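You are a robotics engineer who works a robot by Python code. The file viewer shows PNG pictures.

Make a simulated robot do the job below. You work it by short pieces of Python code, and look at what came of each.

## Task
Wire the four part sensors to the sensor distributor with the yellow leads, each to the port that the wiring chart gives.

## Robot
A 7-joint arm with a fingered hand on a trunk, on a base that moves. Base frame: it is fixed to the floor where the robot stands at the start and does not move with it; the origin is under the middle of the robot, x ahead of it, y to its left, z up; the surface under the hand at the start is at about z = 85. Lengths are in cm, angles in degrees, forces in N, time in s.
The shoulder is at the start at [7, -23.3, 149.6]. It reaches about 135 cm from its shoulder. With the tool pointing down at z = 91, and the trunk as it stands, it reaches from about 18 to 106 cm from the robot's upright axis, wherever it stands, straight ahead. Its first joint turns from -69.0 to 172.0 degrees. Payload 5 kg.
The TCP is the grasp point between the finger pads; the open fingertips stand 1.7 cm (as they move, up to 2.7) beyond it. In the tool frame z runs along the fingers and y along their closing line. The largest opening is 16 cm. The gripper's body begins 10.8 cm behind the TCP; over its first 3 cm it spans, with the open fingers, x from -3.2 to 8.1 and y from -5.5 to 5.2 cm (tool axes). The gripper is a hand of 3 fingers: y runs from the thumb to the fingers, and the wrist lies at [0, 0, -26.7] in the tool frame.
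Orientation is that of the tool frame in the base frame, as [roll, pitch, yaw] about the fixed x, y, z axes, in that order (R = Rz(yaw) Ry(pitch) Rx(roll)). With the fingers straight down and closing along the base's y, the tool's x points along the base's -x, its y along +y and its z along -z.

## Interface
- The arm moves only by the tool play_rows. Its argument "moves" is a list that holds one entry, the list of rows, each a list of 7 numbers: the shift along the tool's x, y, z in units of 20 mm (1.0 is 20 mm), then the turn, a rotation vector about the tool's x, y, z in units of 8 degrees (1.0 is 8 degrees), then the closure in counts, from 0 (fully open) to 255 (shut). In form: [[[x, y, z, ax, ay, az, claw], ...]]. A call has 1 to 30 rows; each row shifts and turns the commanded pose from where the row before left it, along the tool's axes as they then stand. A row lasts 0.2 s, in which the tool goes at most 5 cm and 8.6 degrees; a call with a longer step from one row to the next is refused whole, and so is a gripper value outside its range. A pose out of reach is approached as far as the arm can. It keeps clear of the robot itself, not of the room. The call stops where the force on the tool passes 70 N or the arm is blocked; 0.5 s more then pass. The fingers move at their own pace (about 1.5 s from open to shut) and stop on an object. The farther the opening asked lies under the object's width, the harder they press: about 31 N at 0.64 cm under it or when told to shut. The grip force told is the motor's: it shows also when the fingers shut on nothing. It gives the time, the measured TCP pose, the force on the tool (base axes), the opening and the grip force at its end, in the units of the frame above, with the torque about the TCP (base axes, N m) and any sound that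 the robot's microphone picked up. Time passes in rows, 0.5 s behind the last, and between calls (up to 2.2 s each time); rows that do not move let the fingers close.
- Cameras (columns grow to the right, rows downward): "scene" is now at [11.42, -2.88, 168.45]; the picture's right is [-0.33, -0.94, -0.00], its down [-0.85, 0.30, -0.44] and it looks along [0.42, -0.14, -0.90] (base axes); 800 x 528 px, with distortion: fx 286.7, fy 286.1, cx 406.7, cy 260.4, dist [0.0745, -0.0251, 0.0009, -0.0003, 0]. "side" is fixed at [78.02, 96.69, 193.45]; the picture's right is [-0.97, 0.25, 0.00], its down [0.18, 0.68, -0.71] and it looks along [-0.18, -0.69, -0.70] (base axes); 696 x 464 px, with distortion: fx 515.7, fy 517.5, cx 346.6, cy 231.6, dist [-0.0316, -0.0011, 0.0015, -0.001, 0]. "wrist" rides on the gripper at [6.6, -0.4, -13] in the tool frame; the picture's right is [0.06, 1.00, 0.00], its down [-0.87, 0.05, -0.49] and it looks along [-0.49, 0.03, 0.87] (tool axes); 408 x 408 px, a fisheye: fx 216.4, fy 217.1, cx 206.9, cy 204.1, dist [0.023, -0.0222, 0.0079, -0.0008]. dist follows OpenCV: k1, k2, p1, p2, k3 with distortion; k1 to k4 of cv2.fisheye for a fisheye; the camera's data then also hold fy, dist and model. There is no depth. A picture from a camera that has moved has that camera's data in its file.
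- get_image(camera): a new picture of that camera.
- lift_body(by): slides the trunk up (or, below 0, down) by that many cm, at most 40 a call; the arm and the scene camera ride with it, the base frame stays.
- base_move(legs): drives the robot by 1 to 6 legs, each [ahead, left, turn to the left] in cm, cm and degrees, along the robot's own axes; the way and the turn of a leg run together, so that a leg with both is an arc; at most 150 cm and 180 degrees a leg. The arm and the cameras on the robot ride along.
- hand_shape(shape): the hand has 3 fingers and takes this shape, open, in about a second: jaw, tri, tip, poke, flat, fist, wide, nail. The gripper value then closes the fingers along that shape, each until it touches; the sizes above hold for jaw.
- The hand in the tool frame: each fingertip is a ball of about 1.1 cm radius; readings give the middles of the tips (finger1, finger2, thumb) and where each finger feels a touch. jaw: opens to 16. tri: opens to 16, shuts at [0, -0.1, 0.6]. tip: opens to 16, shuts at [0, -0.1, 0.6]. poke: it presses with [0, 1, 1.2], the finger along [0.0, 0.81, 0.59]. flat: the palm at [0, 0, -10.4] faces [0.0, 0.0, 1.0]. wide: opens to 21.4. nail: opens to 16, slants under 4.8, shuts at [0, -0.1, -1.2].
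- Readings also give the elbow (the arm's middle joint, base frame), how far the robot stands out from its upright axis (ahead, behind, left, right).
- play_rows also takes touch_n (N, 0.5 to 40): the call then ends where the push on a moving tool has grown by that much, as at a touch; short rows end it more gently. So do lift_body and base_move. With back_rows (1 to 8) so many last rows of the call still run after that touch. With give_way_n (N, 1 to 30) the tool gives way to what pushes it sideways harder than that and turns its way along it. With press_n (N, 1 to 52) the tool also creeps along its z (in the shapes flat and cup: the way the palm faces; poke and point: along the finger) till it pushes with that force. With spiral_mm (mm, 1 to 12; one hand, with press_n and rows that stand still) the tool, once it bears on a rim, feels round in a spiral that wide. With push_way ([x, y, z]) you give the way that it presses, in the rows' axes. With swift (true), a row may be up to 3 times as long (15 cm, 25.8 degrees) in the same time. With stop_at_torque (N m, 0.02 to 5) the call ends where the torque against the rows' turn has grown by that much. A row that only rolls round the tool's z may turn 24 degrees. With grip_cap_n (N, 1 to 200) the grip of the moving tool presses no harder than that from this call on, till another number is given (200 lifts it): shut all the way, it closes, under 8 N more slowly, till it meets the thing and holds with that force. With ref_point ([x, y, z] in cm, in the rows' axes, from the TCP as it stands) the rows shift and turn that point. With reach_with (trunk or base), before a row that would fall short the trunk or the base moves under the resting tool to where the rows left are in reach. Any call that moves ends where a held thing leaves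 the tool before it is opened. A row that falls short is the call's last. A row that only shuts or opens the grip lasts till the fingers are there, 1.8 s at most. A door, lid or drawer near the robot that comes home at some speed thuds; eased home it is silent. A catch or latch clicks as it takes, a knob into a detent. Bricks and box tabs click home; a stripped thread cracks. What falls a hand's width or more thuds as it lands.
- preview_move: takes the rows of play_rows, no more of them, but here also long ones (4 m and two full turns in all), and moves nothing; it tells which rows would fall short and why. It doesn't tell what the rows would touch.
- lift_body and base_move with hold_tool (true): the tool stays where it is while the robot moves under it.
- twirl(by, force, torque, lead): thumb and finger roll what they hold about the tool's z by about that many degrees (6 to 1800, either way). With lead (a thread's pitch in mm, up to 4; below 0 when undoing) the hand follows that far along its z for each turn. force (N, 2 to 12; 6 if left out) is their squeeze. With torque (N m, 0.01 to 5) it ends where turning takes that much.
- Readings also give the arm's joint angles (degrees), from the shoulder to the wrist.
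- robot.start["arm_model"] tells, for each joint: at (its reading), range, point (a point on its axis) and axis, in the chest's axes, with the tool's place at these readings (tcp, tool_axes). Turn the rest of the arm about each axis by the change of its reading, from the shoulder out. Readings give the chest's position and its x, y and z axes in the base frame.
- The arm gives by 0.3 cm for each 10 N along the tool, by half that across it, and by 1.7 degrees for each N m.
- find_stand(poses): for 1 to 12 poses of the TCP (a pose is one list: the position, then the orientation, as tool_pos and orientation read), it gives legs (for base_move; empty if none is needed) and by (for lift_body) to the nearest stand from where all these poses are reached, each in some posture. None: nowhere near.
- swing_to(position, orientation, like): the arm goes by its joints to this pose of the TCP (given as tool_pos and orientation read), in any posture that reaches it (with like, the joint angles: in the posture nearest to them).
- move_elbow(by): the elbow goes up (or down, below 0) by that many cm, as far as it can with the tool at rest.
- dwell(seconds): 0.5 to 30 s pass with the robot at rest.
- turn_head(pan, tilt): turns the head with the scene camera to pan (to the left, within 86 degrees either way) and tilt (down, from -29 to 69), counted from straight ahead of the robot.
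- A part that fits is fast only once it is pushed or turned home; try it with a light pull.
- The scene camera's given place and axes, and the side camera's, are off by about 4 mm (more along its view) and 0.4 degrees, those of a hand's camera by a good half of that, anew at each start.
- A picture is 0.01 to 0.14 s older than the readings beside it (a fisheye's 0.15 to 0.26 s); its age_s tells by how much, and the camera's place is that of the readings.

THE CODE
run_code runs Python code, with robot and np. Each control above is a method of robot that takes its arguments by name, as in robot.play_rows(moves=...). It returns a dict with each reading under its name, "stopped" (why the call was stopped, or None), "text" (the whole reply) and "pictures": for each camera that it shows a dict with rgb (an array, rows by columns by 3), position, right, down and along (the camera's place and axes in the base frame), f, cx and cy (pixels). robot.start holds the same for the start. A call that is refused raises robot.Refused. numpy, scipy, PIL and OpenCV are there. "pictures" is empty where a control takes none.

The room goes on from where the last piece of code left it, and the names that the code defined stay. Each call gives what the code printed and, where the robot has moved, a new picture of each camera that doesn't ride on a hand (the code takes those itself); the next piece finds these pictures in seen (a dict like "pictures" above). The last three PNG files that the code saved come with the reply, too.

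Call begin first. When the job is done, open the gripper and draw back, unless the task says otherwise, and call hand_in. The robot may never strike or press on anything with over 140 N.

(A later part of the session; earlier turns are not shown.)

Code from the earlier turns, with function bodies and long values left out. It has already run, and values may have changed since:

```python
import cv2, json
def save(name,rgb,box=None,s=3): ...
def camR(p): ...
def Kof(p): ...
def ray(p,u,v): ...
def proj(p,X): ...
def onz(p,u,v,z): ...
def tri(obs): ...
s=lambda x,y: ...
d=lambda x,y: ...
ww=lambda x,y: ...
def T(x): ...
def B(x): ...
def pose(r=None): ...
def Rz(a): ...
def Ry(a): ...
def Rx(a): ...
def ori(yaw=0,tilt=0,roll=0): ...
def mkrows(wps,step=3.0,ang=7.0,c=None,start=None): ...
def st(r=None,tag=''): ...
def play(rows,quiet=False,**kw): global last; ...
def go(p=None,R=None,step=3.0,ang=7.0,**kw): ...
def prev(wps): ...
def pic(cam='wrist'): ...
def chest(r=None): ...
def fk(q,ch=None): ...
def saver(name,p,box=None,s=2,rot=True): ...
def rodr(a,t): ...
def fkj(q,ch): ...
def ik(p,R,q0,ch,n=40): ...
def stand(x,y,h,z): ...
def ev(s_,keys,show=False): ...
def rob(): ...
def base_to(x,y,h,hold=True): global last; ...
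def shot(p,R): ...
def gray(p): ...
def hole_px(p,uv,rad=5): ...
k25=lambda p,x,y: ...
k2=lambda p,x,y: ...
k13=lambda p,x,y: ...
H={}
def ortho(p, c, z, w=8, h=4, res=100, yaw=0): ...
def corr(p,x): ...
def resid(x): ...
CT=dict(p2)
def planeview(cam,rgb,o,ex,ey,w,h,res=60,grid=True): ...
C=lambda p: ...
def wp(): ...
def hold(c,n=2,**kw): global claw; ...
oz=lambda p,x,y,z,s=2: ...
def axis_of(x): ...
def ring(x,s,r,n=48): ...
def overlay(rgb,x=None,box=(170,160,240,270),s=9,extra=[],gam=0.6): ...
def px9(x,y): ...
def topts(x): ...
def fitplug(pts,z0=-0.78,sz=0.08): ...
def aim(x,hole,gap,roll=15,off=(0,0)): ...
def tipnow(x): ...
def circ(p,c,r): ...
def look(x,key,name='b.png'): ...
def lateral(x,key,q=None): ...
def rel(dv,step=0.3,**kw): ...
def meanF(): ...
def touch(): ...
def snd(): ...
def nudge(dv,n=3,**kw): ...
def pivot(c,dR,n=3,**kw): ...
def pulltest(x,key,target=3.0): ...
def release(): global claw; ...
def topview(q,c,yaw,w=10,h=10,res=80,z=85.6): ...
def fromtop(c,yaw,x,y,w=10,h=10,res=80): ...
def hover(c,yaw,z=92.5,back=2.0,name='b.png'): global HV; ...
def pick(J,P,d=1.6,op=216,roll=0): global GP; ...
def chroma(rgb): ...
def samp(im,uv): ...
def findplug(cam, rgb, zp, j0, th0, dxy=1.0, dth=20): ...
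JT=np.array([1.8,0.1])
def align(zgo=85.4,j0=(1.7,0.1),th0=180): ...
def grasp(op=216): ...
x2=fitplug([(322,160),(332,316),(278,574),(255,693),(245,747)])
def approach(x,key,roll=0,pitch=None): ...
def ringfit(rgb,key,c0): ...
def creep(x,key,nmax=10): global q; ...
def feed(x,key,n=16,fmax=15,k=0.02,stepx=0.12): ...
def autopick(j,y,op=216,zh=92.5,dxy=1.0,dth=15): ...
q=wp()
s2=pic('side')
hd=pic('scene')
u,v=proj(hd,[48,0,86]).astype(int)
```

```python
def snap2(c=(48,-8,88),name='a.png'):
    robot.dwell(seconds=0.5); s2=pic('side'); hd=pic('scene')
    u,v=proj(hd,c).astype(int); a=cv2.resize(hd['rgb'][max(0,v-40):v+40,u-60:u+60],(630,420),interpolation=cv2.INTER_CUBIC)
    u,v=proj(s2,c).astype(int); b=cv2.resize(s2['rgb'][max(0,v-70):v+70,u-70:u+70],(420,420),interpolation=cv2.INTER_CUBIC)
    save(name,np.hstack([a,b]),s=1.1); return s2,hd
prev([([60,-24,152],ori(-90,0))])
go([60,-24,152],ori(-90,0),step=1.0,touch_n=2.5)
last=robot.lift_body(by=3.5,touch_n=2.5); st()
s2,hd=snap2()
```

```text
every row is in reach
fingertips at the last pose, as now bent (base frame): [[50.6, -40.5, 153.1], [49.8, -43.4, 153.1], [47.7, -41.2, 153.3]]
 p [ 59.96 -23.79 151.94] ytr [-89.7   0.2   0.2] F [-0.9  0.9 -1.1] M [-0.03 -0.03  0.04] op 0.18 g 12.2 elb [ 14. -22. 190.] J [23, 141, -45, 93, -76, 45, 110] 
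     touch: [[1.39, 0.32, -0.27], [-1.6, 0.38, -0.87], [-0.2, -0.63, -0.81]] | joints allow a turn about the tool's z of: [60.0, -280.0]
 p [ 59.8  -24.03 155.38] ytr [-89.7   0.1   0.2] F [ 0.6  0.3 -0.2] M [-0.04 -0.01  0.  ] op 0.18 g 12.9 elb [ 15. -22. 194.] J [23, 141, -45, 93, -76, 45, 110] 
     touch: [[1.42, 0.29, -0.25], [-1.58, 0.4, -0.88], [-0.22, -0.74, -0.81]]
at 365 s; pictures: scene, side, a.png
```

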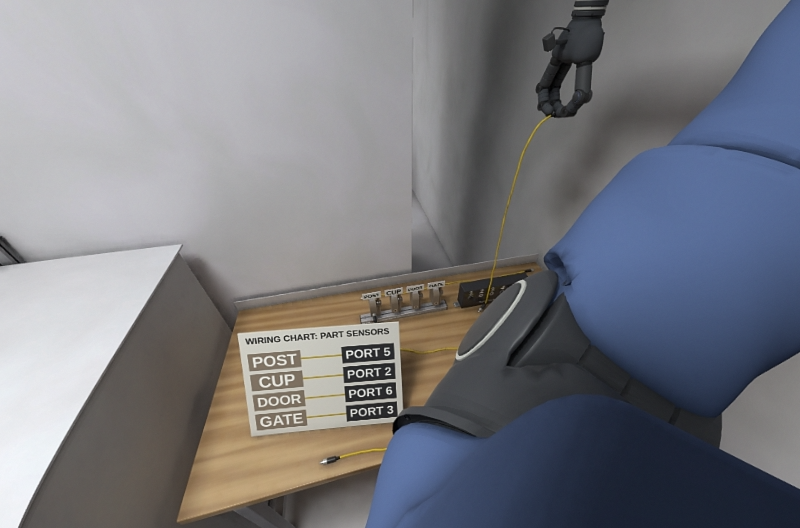

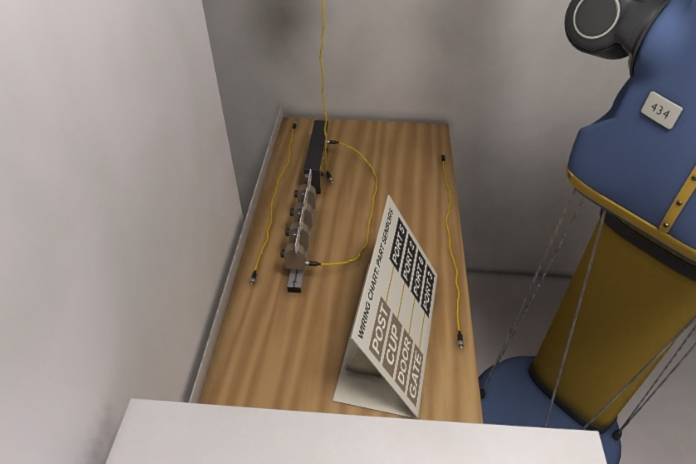

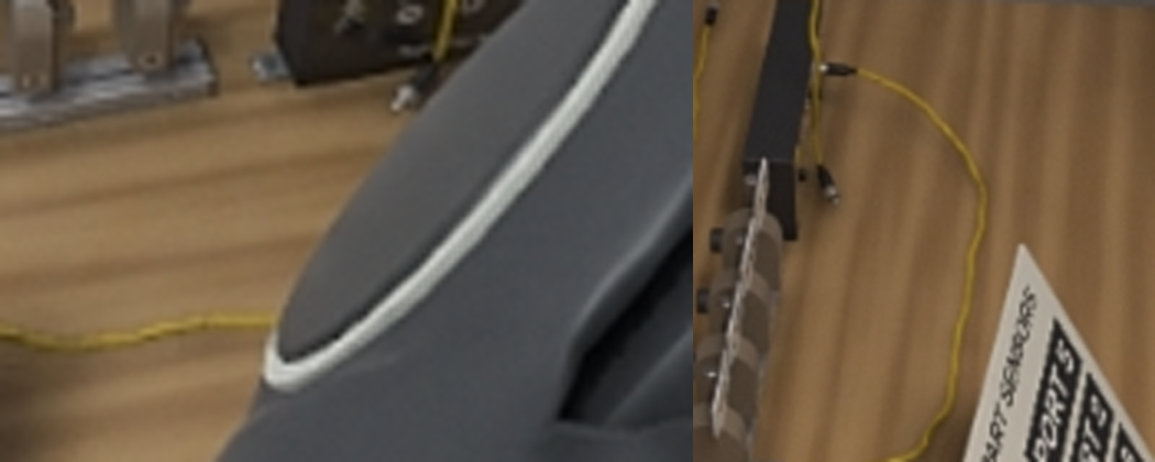

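```python
prev([([57,-22,162],ori(-90,0)),([52,-2,162],ori(-90,0))])
go([57,-22,162],ori(-90,0),step=0.8)
go([52,-2,162],ori(-90,0),step=0.8)
robot.dwell(seconds=3)
s2,hd=snap2((52,4,90))
```

```text
every row is in reach
fingertips at the last pose, as now bent (base frame): [[50.2, -17.2, 163.2], [49.4, -20.1, 163.2], [47.3, -17.8, 163.4]]
 p [ 57.05 -21.93 162.18] ytr [-89.7   0.1  -0.1] F [-1.2 -0.1  0.1] M [-0.03  0.02 -0.01] op 0.18 g 12.5 elb [ 12. -18. 198.] J [20, 148, -44, 93, -77, 52, 108] 
     touch: [[1.45, 0.3, -0.14], [-1.54, 0.41, -0.92], [-0.2, -0.74, -0.8]] | joints allow a turn about the tool's z of: [60.0, -280.0]
 p [ 52.11  -1.8  161.86] ytr [-90.1  -0.   -0.2] F [ 0.8  0.2 -0.6] M [-0.06  0.02  0.01] op 0.18 g 12.7 elb [ 11. -19. 197.] J [23, 146, -23, 111, -79, 50, 135] 
     touch: [[1.35, 0.33, -0.2], [-1.52, 0.46, -0.91], [-0.14, -0.67, -0.74]] | joints allow a turn about the tool's z of: [40.0, -300.0]
at 378 s; pictures: scene, side, a.png
```

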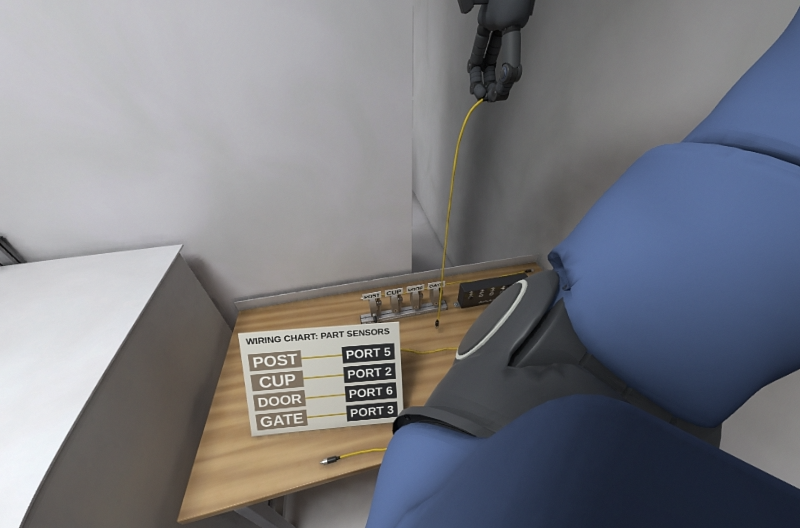

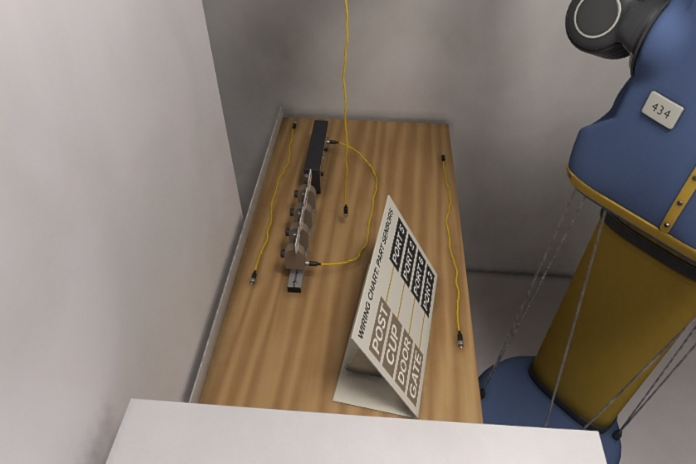

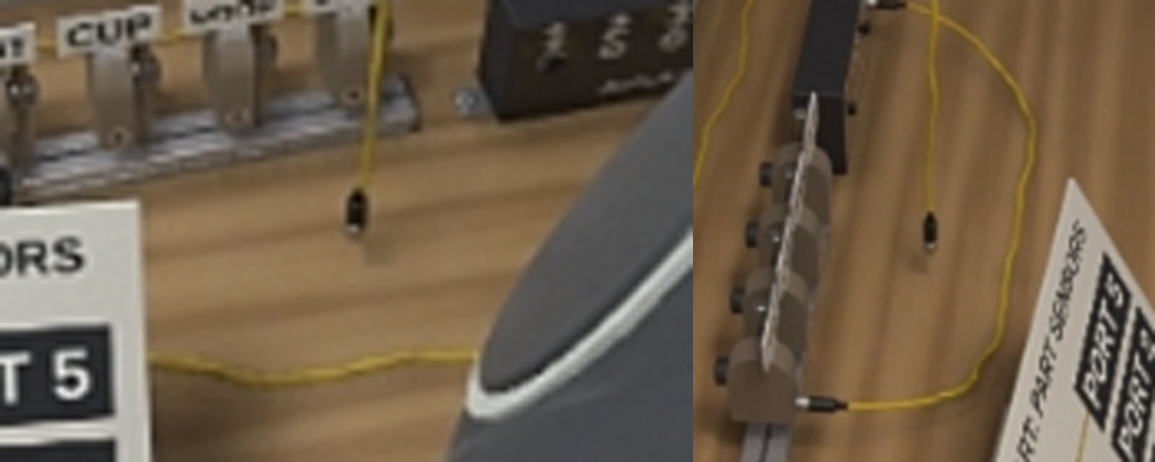

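```python
go([50.5,3,162],ori(-90,0),step=0.5,quiet=True); robot.dwell(seconds=1.5)
go([50.5,2,158],ori(-90,0),step=0.5,quiet=True)
go([49,-16,154],ori(-90,0),step=1.0,quiet=True)
go([46,-32,141],ori(-90,0),step=1.2)
last=robot.lift_body(by=-22,touch_n=5); st()
s2,hd=snap2((50,0,88))
q=wp(); save('b.png',np.hstack([overlay(q['rgb']),overlay(q['rgb'],x2)]),s=0.7)
```

```text
p [ 46.   -31.99 140.98] ytr [-89.8  -0.1   0. ] F [-0.6  0.1  0.3] M [ 0.01 -0.01  0.01] op 0.18 g 12.8 elb [  3. -31. 187.] J [44, 144, -65, 109, -70, 31, 110] 
     touch: [[1.41, 0.27, -0.2], [-1.63, 0.42, -0.94], [-0.16, -0.75, -0.69]] | joints allow a turn about the tool's z of: [60.0, -280.0]
 p [ 45.92 -31.99 119.13] ytr [-89.8  -0.1   0. ] F [-0.1 -0.6  0.4] M [-0.02 -0.01  0.06] op 0.18 g 12.9 elb [  2. -31. 165.] J [43, 144, -66, 109, -70, 31, 110] 
     touch: [[1.36, 0.34, -0.19], [-1.63, 0.41, -0.92], [-0.13, -0.72, -0.75]]
at 410 s; pictures: scene, side, a.png, b.png
```

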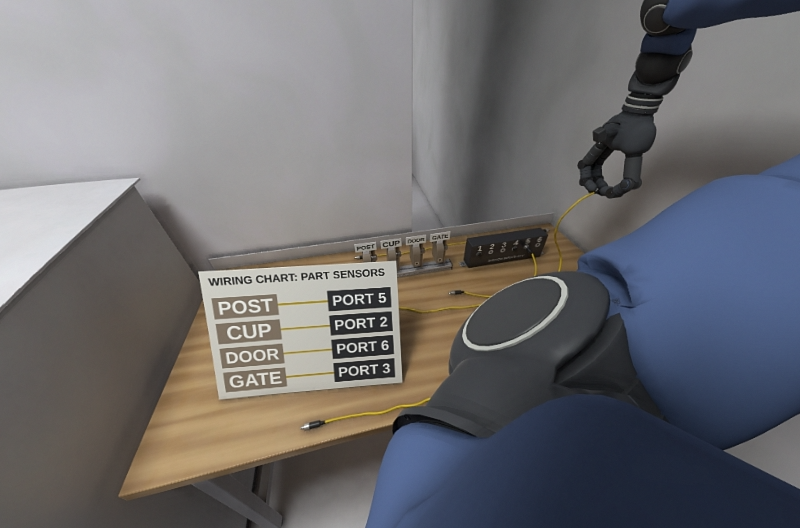

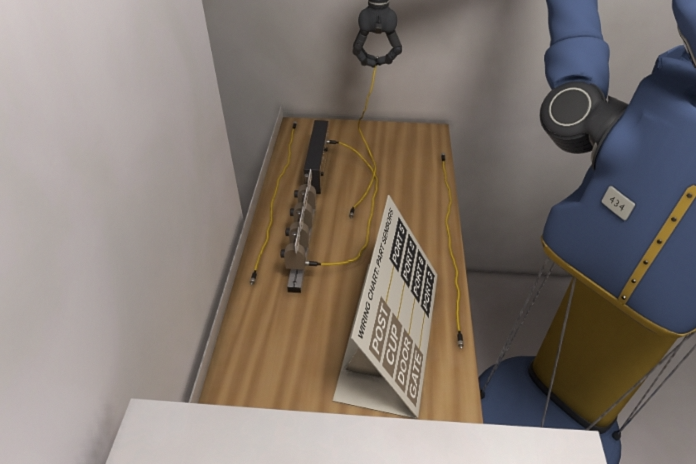

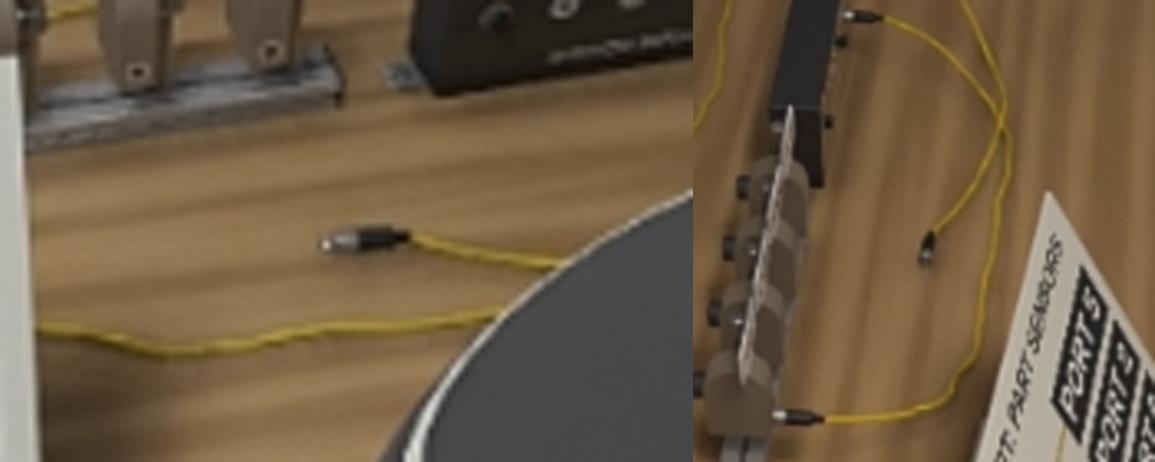

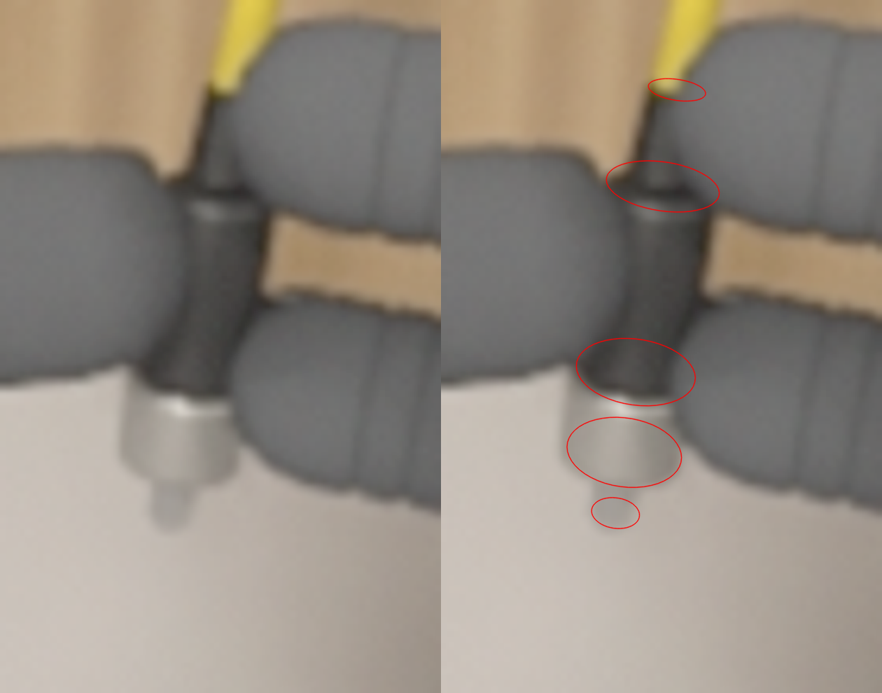

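```python
def setdown(c,y):
    go([c[0],c[1],90],ori(y,0),step=1.5,ang=4,quiet=True)
    go([c[0],c[1],85.0],ori(y,0),step=0.4,touch_n=2.5,quiet=True)
    hold(255,6,press_n=2,grip_cap_n=5,quiet=True)
    hold(216,4)
    rel([0,0,0.6],quiet=True); robot.dwell(seconds=1)
go([36,-40,105],ori(-80,0),step=1.5,ang=4)
setdown([38,-42],-65)
q=wp(); saver('a.png',q,s=1.5)
print(findplug(CT,q['rgb'],pose()[0][2]-85.6,(1.7,0.1),180))
```

```text
p [ 36.02 -39.98 104.82] ytr [-80.   -0.1  -0. ] F [-0.2  0.6 -0.2] M [0.01 0.   0.  ] op 0.18 g 12.6 elb [ -4. -34. 159.] J [53, 146, -88, 112, -60, 21, 94] 
     touch: [[1.49, 0.36, -0.23], [-1.58, 0.44, -0.94], [-0.21, -0.67, -0.67]] | joints allow a turn about the tool's z of: [80.0, -290.0]
 p [ 37.82 -41.96  85.22] ytr [-64.9  -0.2   0.1] F [ 0.1  0.8 -0.1] M [ 0.02 -0.    0.02] op 2.43 g 0.0 elb [  5. -38. 149.] J [60, 134, -107, 105, -47, 10, 78] 
     mean force: [0.01, -0.12, 0.38] | joints allow a turn about the tool's z of: [100.0, -280.0]
(array([  1.8 ,   0.44, 207.12]), np.float64(-0.37966853380203247), np.float64(6.661338147750939e-16))
at 424 s; pictures: scene, side, a.png
```

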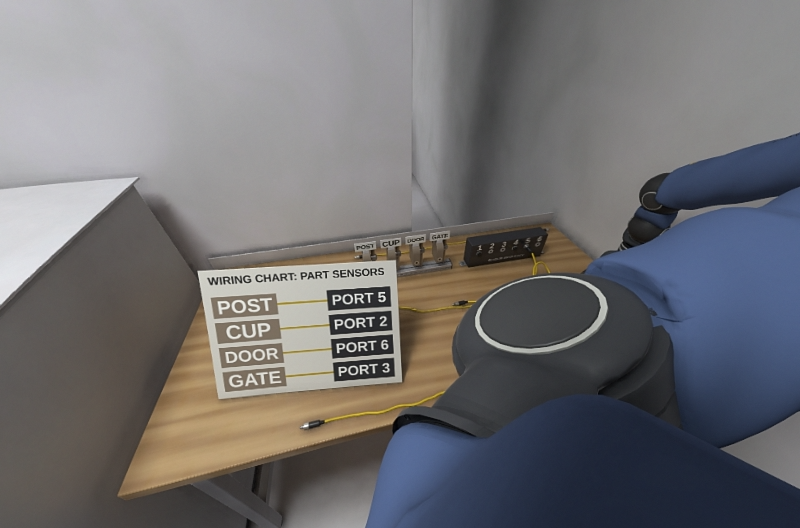

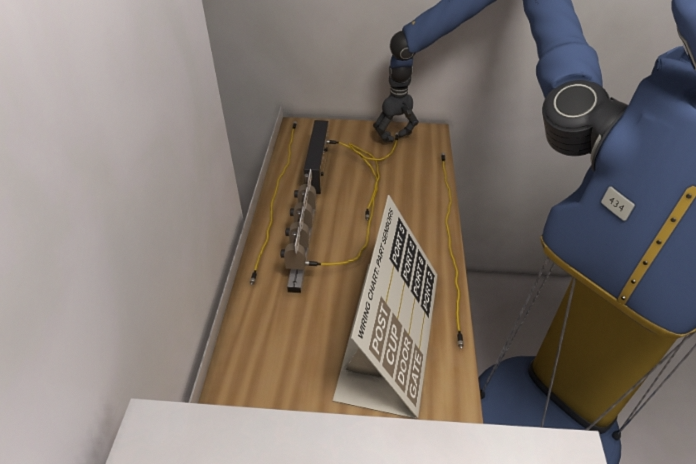

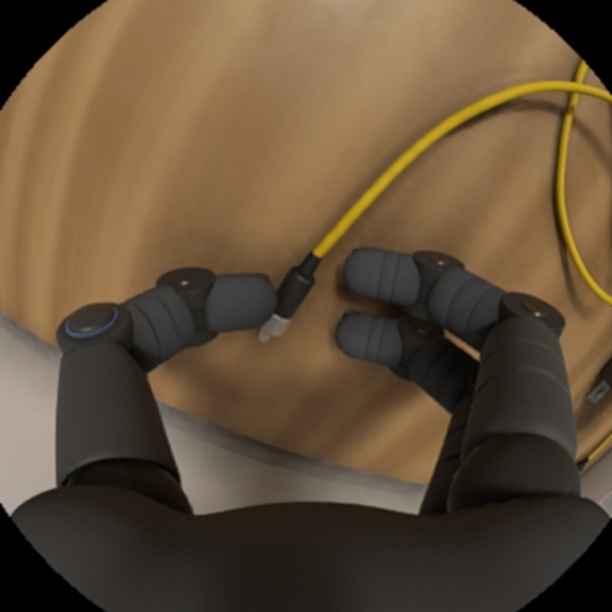

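```python
v,sc=align(85.5,j0=(1.8,0.44),th0=205)
for i in range(5):
    v,sc=align(85.4,th0=185)
    if abs(v[:2]-JT).max()<0.13 and abs(v[2]-181)<3: break
st()
if abs(v[:2]-JT).max()<0.2: grasp()
q=wp(); save('b.png',np.hstack([overlay(q['rgb']),overlay(q['rgb'],x2)]),s=0.7); saver('c.png',q,s=1.5)
s2,hd=snap2((45,-18,88))
```

```text
seen [  1.8    0.44 207.1 ] -0.38 0.0
  seen [  1.69   0.07 182.8 ] -0.47 0.0
 p [ 37.41 -42.07  85.31] ytr [-92.6  -0.1  -0.6] F [-0.2  0.2 -0.3] M [-0.02 -0.02 -0.03] op 2.43 g 0.1 elb [  3. -39. 147.] J [64, 135, -106, 105, -52, 9, 104] 
     joints allow a turn about the tool's z of: [70.0, -300.0]
 p [ 37.35 -42.    84.93] ytr [-92.5  -0.1  -0.3] F [1.6 0.2 4.4] M [ 0.   -0.07  0.  ] op 2.48 g 0.0 elb [  3. -39. 147.] J [64, 135, -107, 104, -51, 9, 104] 
     mean force: [1.31, 0.31, 4.69] | touch: [[1.53, 1.78, -0.2], [-1.62, 1.86, -0.05], -] | joints allow a turn about the tool's z of: [70.0, -300.0]
 p [ 37.34 -41.99  84.9 ] ytr [-92.6  -0.   -0.4] F [0.5 0.2 4.1] M [ 0.    0.   -0.03] op 0.58 g 5.0 elb [  3. -39. 147.] J [64, 135, -107, 104, -51, 9, 104] 
     mean force: [0.67, 0.05, 4.51] | touch: [[1.54, 0.66, -0.48], [-1.62, 0.69, -0.71], [-0.11, -0.86, -0.89]] | joints allow a turn about the tool's z of: [70.0, -300.0]
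 p [ 37.44 -41.85  87.83] ytr [-92.6  -0.   -0.4] F [ 0.6  0.1 -0.4] M [0.01 0.01 0.02] op 0.52 g 4.8 elb [  2. -38. 149.] J [62, 136, -104, 106, -53, 10, 105] 
     touch: [[1.48, 0.26, -0.81], [-1.62, 0.38, -1.01], [-0.09, -0.73, -1.01]] | joints allow a turn about the tool's z of: [70.0, -300.0]
 p [ 37.45 -41.85  87.81] ytr [-92.6  -0.   -0.4] F [-0.3  0.1 -0.3] M [ 0.   -0.01 -0.02] op 0.3 g 18.2 elb [  2. -38. 149.] J [62, 136, -104, 106, -53, 11, 105] 
     mean force: [-0.27, -0.21, 0.14] | touch: [[1.52, 0.29, -0.86], [-1.61, 0.35, -0.87], [-0.04, -0.74, -1.02]] | joints allow a turn about the tool's z of: [70.0, -300.0]
at 438 s; pictures: scene, side, b.png, c.png, a.png
```

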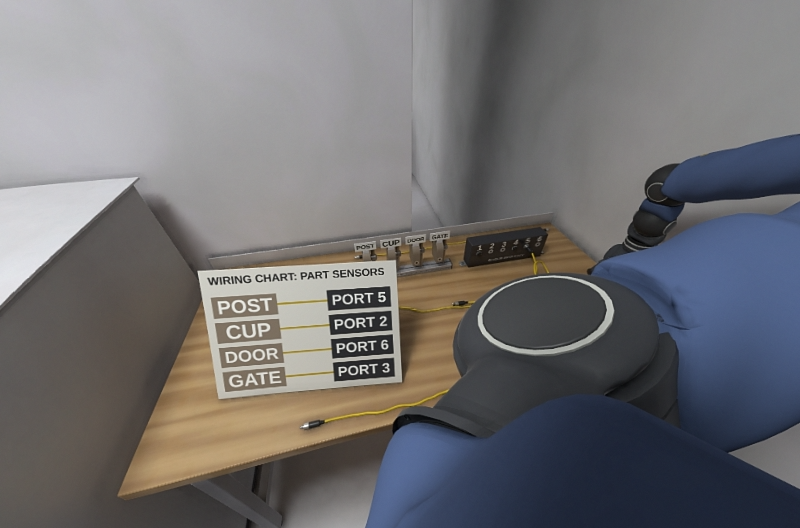

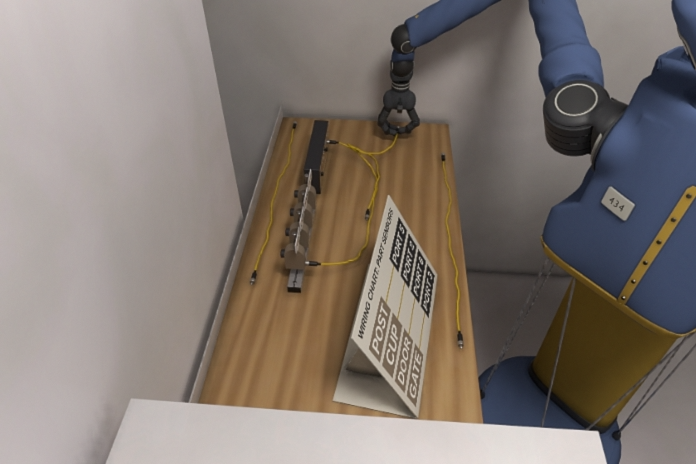

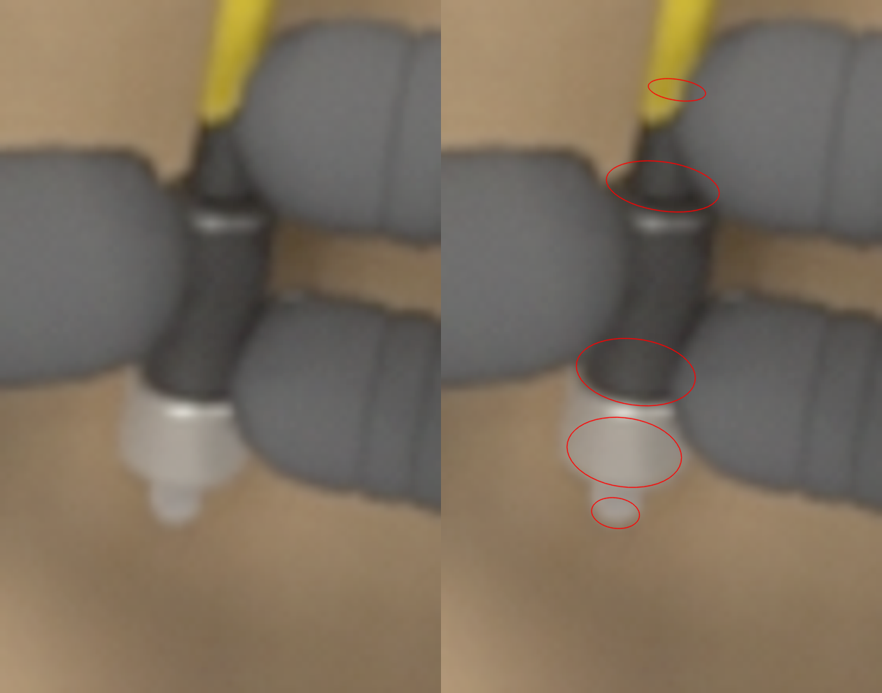

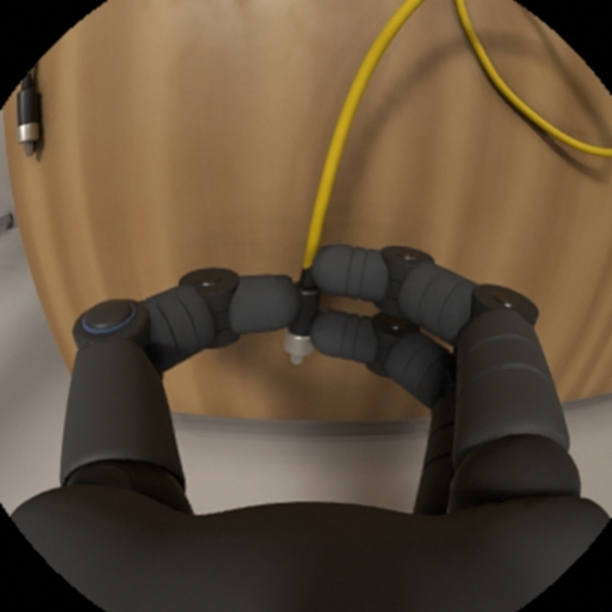

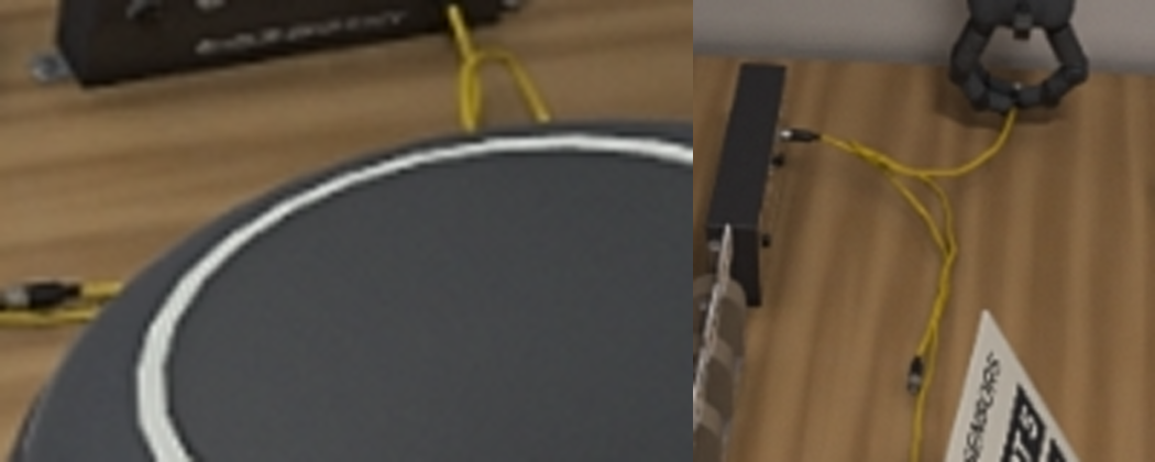

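```python
go([33,-42,100],ori(-100,0),step=1.0,quiet=True)
go([30,-42,112],ori(-110,0),step=1.0,ang=3)
s2,hd=snap2((42,-18,92),'c.png')
go([36,-40,101],ori(-60,0),step=1.0,ang=3,quiet=True)
go([48,-26,98],ori(-10,0),step=1.0,ang=3,quiet=True)
go([53.5,-17,94],ori(3,0),step=1.0,ang=3)
s2,hd=snap2((42,-18,88))
q=wp(); save('b.png',np.hstack([overlay(q['rgb']),overlay(q['rgb'],x2)]),s=1)
```

```text
p [ 29.96 -41.88 112.26] ytr [-109.9    0.2   -0.2] F [-0.1  0.8  0.8] M [-0.02 -0.02 -0.01] op 0.28 g 18.4 elb [ 25.  -7. 177.] J [-7, 147, -112, 115, 22, 34, 145] 
     touch: [[1.48, 0.23, -0.71], [-1.57, 0.36, -0.89], [-0.08, -0.59, -0.99]] | joints allow a turn about the tool's z of: [20.0, -330.0]
 p [ 53.41 -16.95  94.05] ytr [3.2 0.3 0.1] F [-0.4  0.2 -1.1] M [-0.03 -0.01  0.02] op 0.23 g 18.0 elb [ 43.   5. 167.] J [-34, 143, -70, 117, 21, 16, 63] 
     touch: [[1.41, 0.24, -0.75], [-1.59, 0.35, -0.89], [-0.17, -0.55, -0.95]] | joints allow a turn about the tool's z of: [120.0, -240.0]
at 458 s; pictures: scene, side, c.png, a.png, b.png
```

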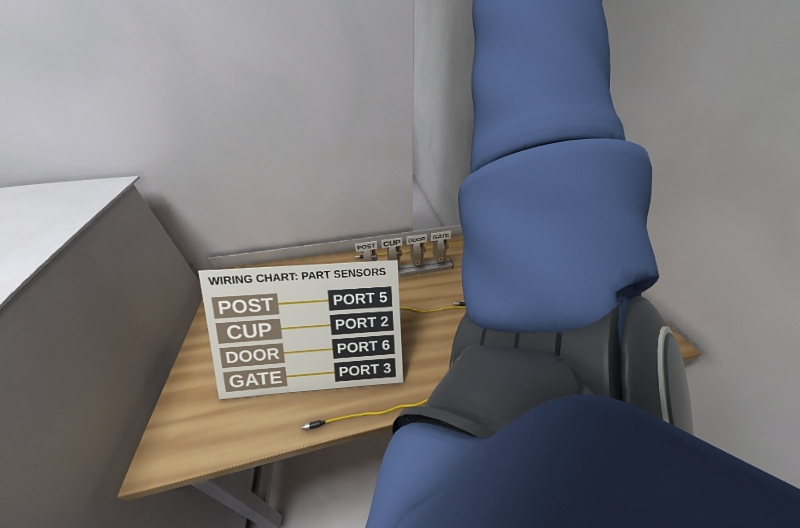

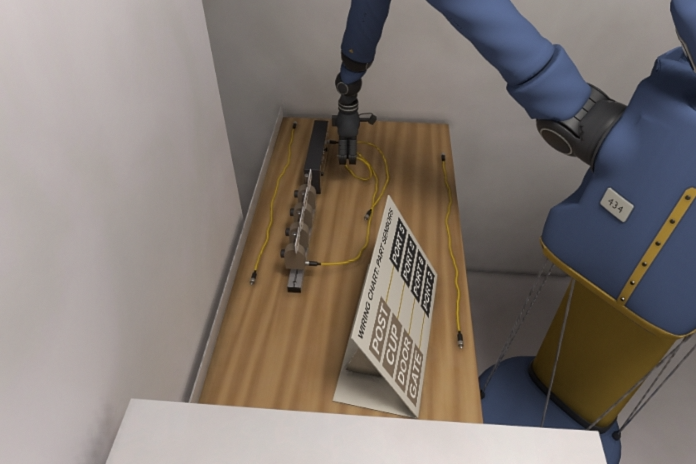

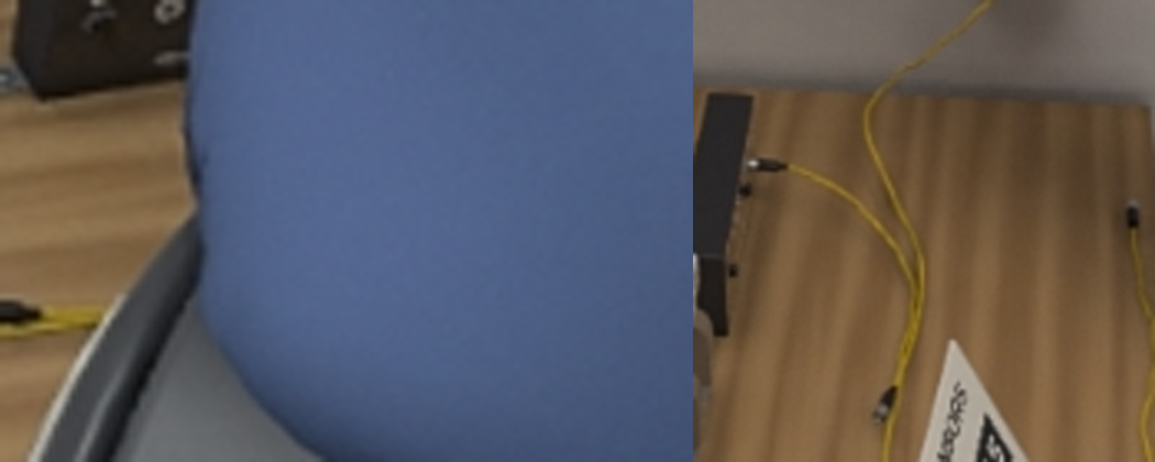

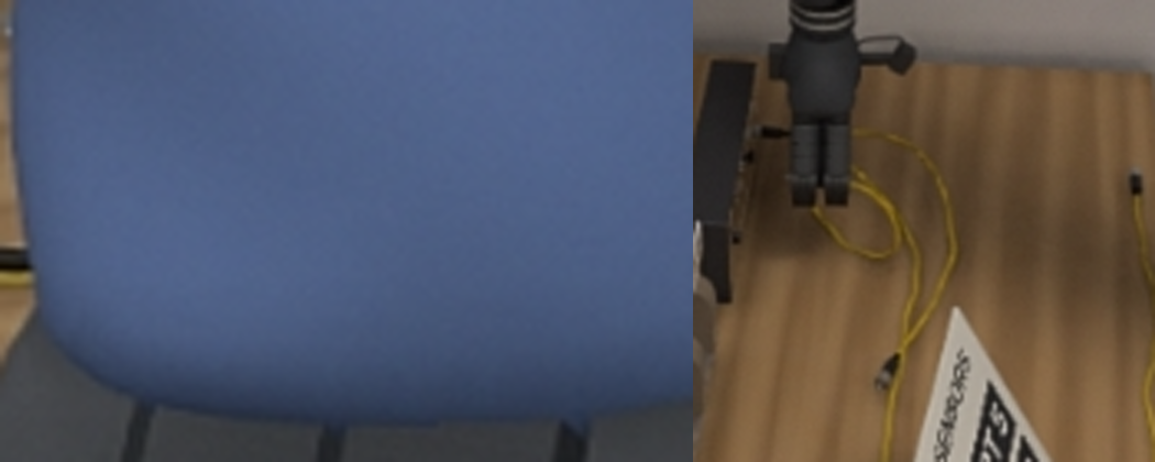

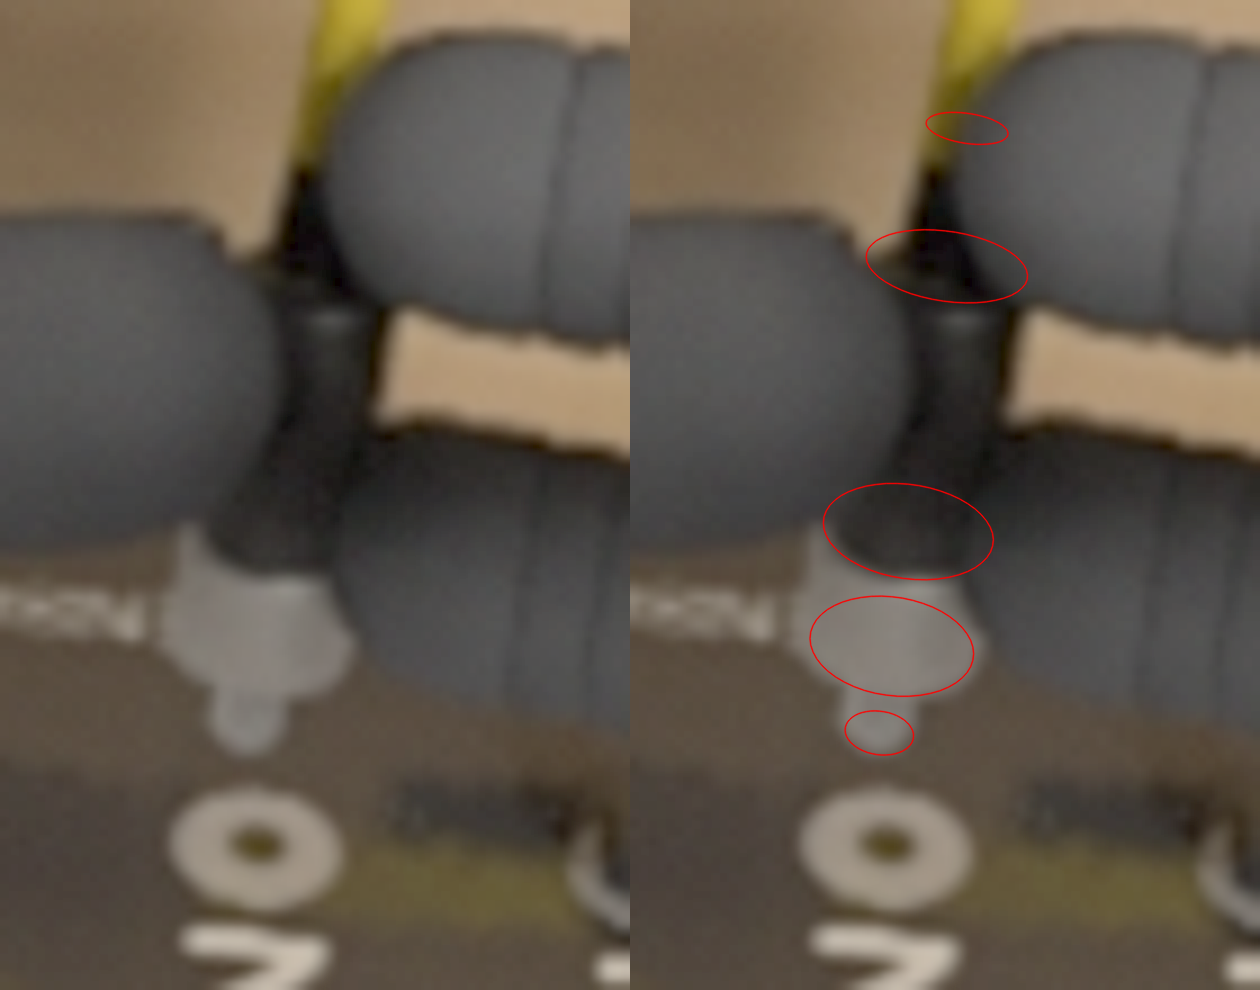

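```python
x3=fitplug([None,(328,320),(272,577),(256,697),(246,755)])
x3[4]=-1.0
H['2'][0]=61.40
e,q=approach(x3,'2',15,1.0)
creep(x3,'2')
save('a.png',np.hstack([overlay(q['rgb']),overlay(q['rgb'],x3)]),s=0.7); saver('c.png',q,s=1.5)
```

```text
plug [-2.28 -0.09 -0.83  5.69 -0.91] tip [-3.12 -0.17 -0.84] axis [-0.99 -0.1  -0.02] res [ 0.   0.  -0.6  0.4  0.9 -0.3 -0.   0.  -0.2  0.1 -0.1 -0.2]
hole px [196.02 255.94] 20 seen hole [ 61.4  -16.38  90.95] hole-tip [ 1.41  0.12 -0.04]
hole px [195.69 251.07] 15 seen hole [ 61.4  -16.29  90.82] hole-tip [ 0.93  0.03 -0.05]
0 ring [ 61.4  -16.32  90.88] 25 e [0.93 0.   0.02] F [-0.76  0.38  0.2 ]
1 ring [ 61.4  -16.5   91.02] 23 e [ 0.73 -0.07  0.03] F [ 0.06 -0.09  0.08]
2 ring [ 61.4  -16.4   91.09] 18 e [ 0.41 -0.1   0.1 ] F [-0.19 -0.   -0.04]
3 ring [ 61.4  -16.35  90.88] 18 e [ 0.62  0.14 -0.22] F [-0.34  0.38  0.05]
4 ring [ 61.4  -16.36  90.94] 14 e [0.27 0.04 0.05] F [-1.67 -0.22  0.2 ]
5 ring [ 61.4  -16.43  90.93] 16 e [ 0.25 -0.03  0.04] F [-4.1  -0.34  1.2 ]
at 469 s; pictures: scene, side, a.png, c.png
```

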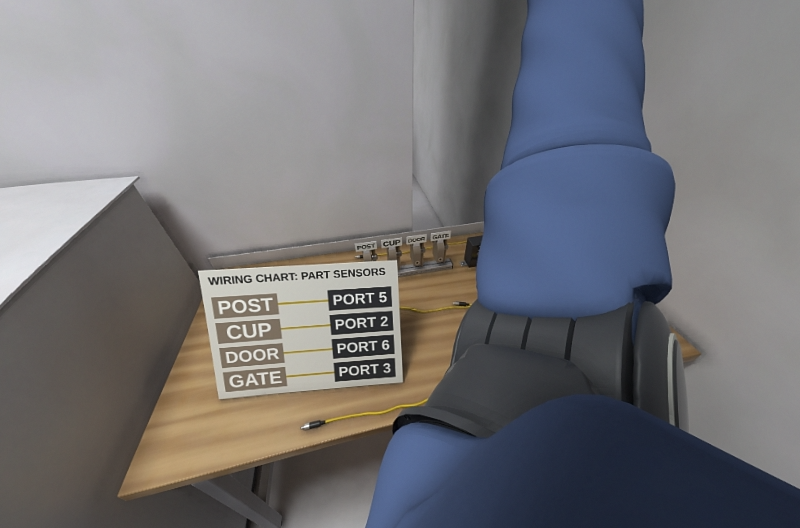

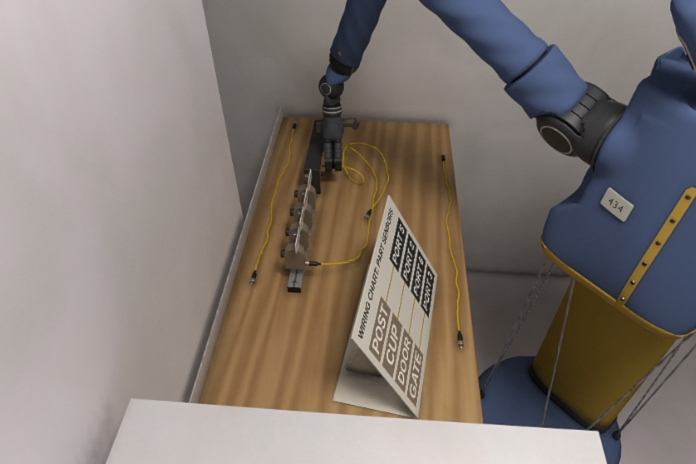

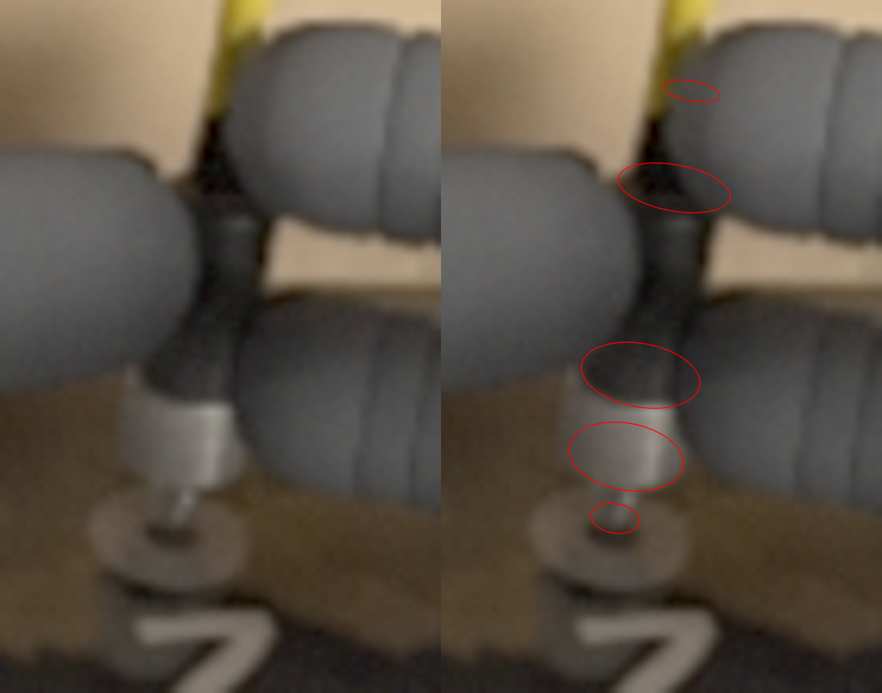

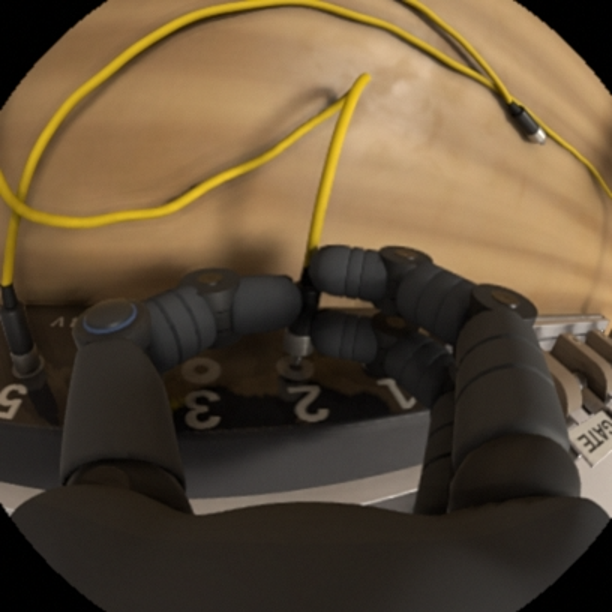

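```python
for k in H:
    if k not in ('POST','5'): H[k][0]=61.18; H[k][2]=91.1
H['2'][1]=-16.42
print(nudge([-0.3,0,0.1]))
creep(x3,'2')
save('a.png',np.hstack([overlay(q['rgb']),overlay(q['rgb'],x3)]),s=0.7)
```

```text
[-0.66 -0.19  0.  ]
0 ring [ 61.18 -16.62  91.4 ] 16 e [ 0.04 -0.26  0.39] F [-0.66 -0.19  0.  ]
1 ring [ 61.18 -16.57  91.4 ] 15 e [ 0.09 -0.07  0.08] F [-0.17 -0.48  0.14]
2 ring [ 61.18 -16.53  91.39] 14 e [-0.09 -0.06  0.11] F [-0.52  0.27  0.01]
3 ring [ 61.18 -16.56  91.33] 15 e [-0.05  0.06 -0.06] F [-0.93  1.22 -0.56]
4 ring [ 61.18 -16.57  91.31] 14 e [-0.08  0.03 -0.06] F [-1.03  0.83 -1.01]
5 ring [ 61.18 -16.45  91.23] 13 e [-0.16  0.05 -0.05] F [-2.56  0.44 -1.25]
at 478 s; pictures: scene, side, a.png
```

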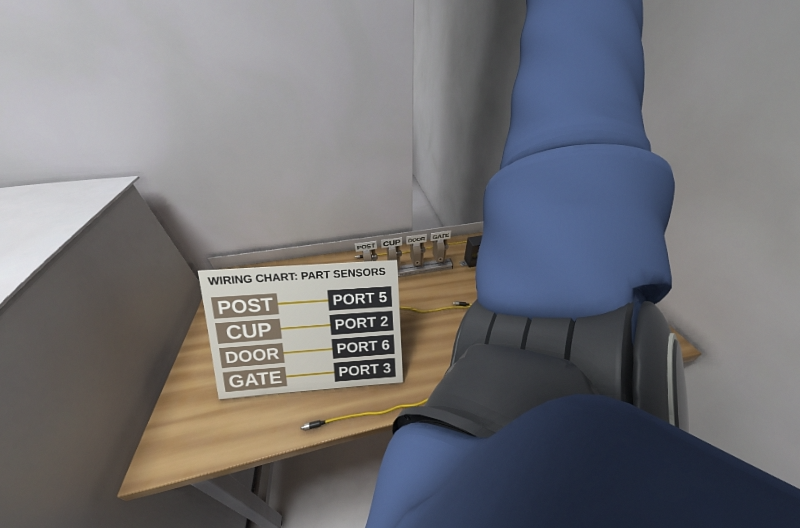

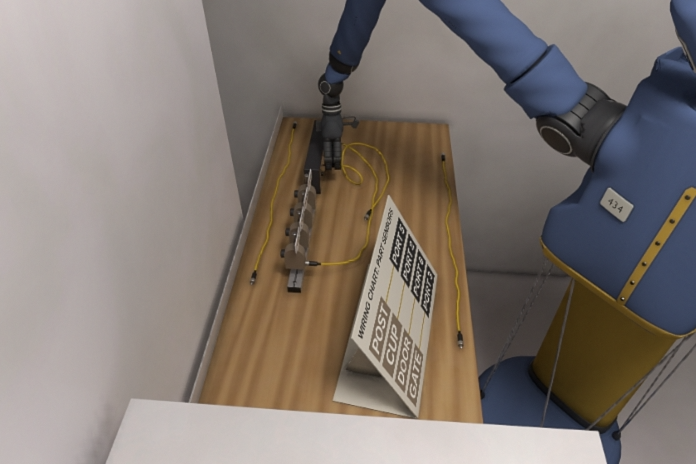

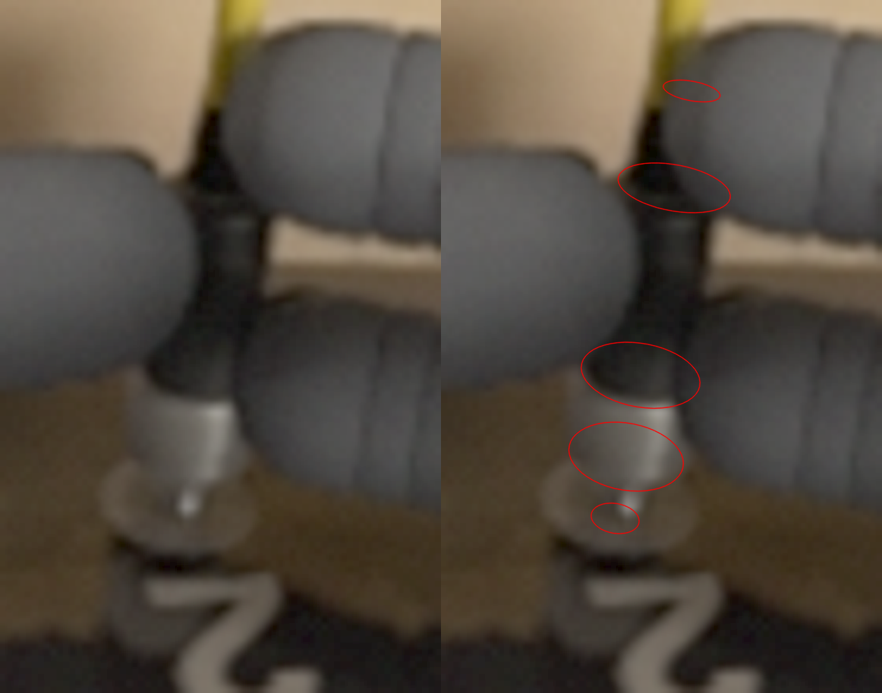

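```python
ok=feed(x3,'2'); print(ok)
q=wp(); save('a.png',np.hstack([overlay(q['rgb']),overlay(q['rgb'],x3)]),s=0.7)
```

```text
0 F [-3.7  0.5 -0.7] d [ 0.16 -0.15  0.15] My -0.01 op 0.17 tz [-0.56, -0.87, -0.79] []
1 F [-4.9  0.5 -0.3] d [ 0.19 -0.15  0.14] My -0.06 op 0.17 tz [-0.55, -0.87, -0.79] []
2 F [-6.2 -0.4  0.4] d [ 0.29 -0.12  0.21] My -0.11 op 0.18 tz [-0.53, -0.93, -0.8] []
3 F [-8.6 -0.7  0.5] d [ 0.5  -0.03  0.23] My -0.1 op 0.18 tz [-0.41, -0.88, -0.81] []
4 F [-9.9 -0.1  0.6] d [ 0.53 -0.06  0.23] My -0.1 op 0.18 tz [-0.51, -0.77, -0.88] []
5 F [-11.9   0.5   0.2] d [ 0.59 -0.12  0.19] My -0.13 op 0.17 tz [-0.49, -0.89, -0.85] []
6 F [-9.3 -0.4  1. ] d [ 0.81 -0.03  0.26] My -0.07 op 0.17 tz [-0.58, -0.92, -0.85] []
7 F [-8.8  0.1 -0.5] d [ 1.   -0.04  0.33] My -0.01 op 0.19 tz [-0.5, -0.86, -0.7] ['heard: snap']
8 F [-12.1   0.9   0.6] d [ 1.04 -0.06  0.31] My -0.03 op 0.19 tz [-0.51, -0.92, -0.66] []
True
at 486 s; pictures: scene, side, a.png
```

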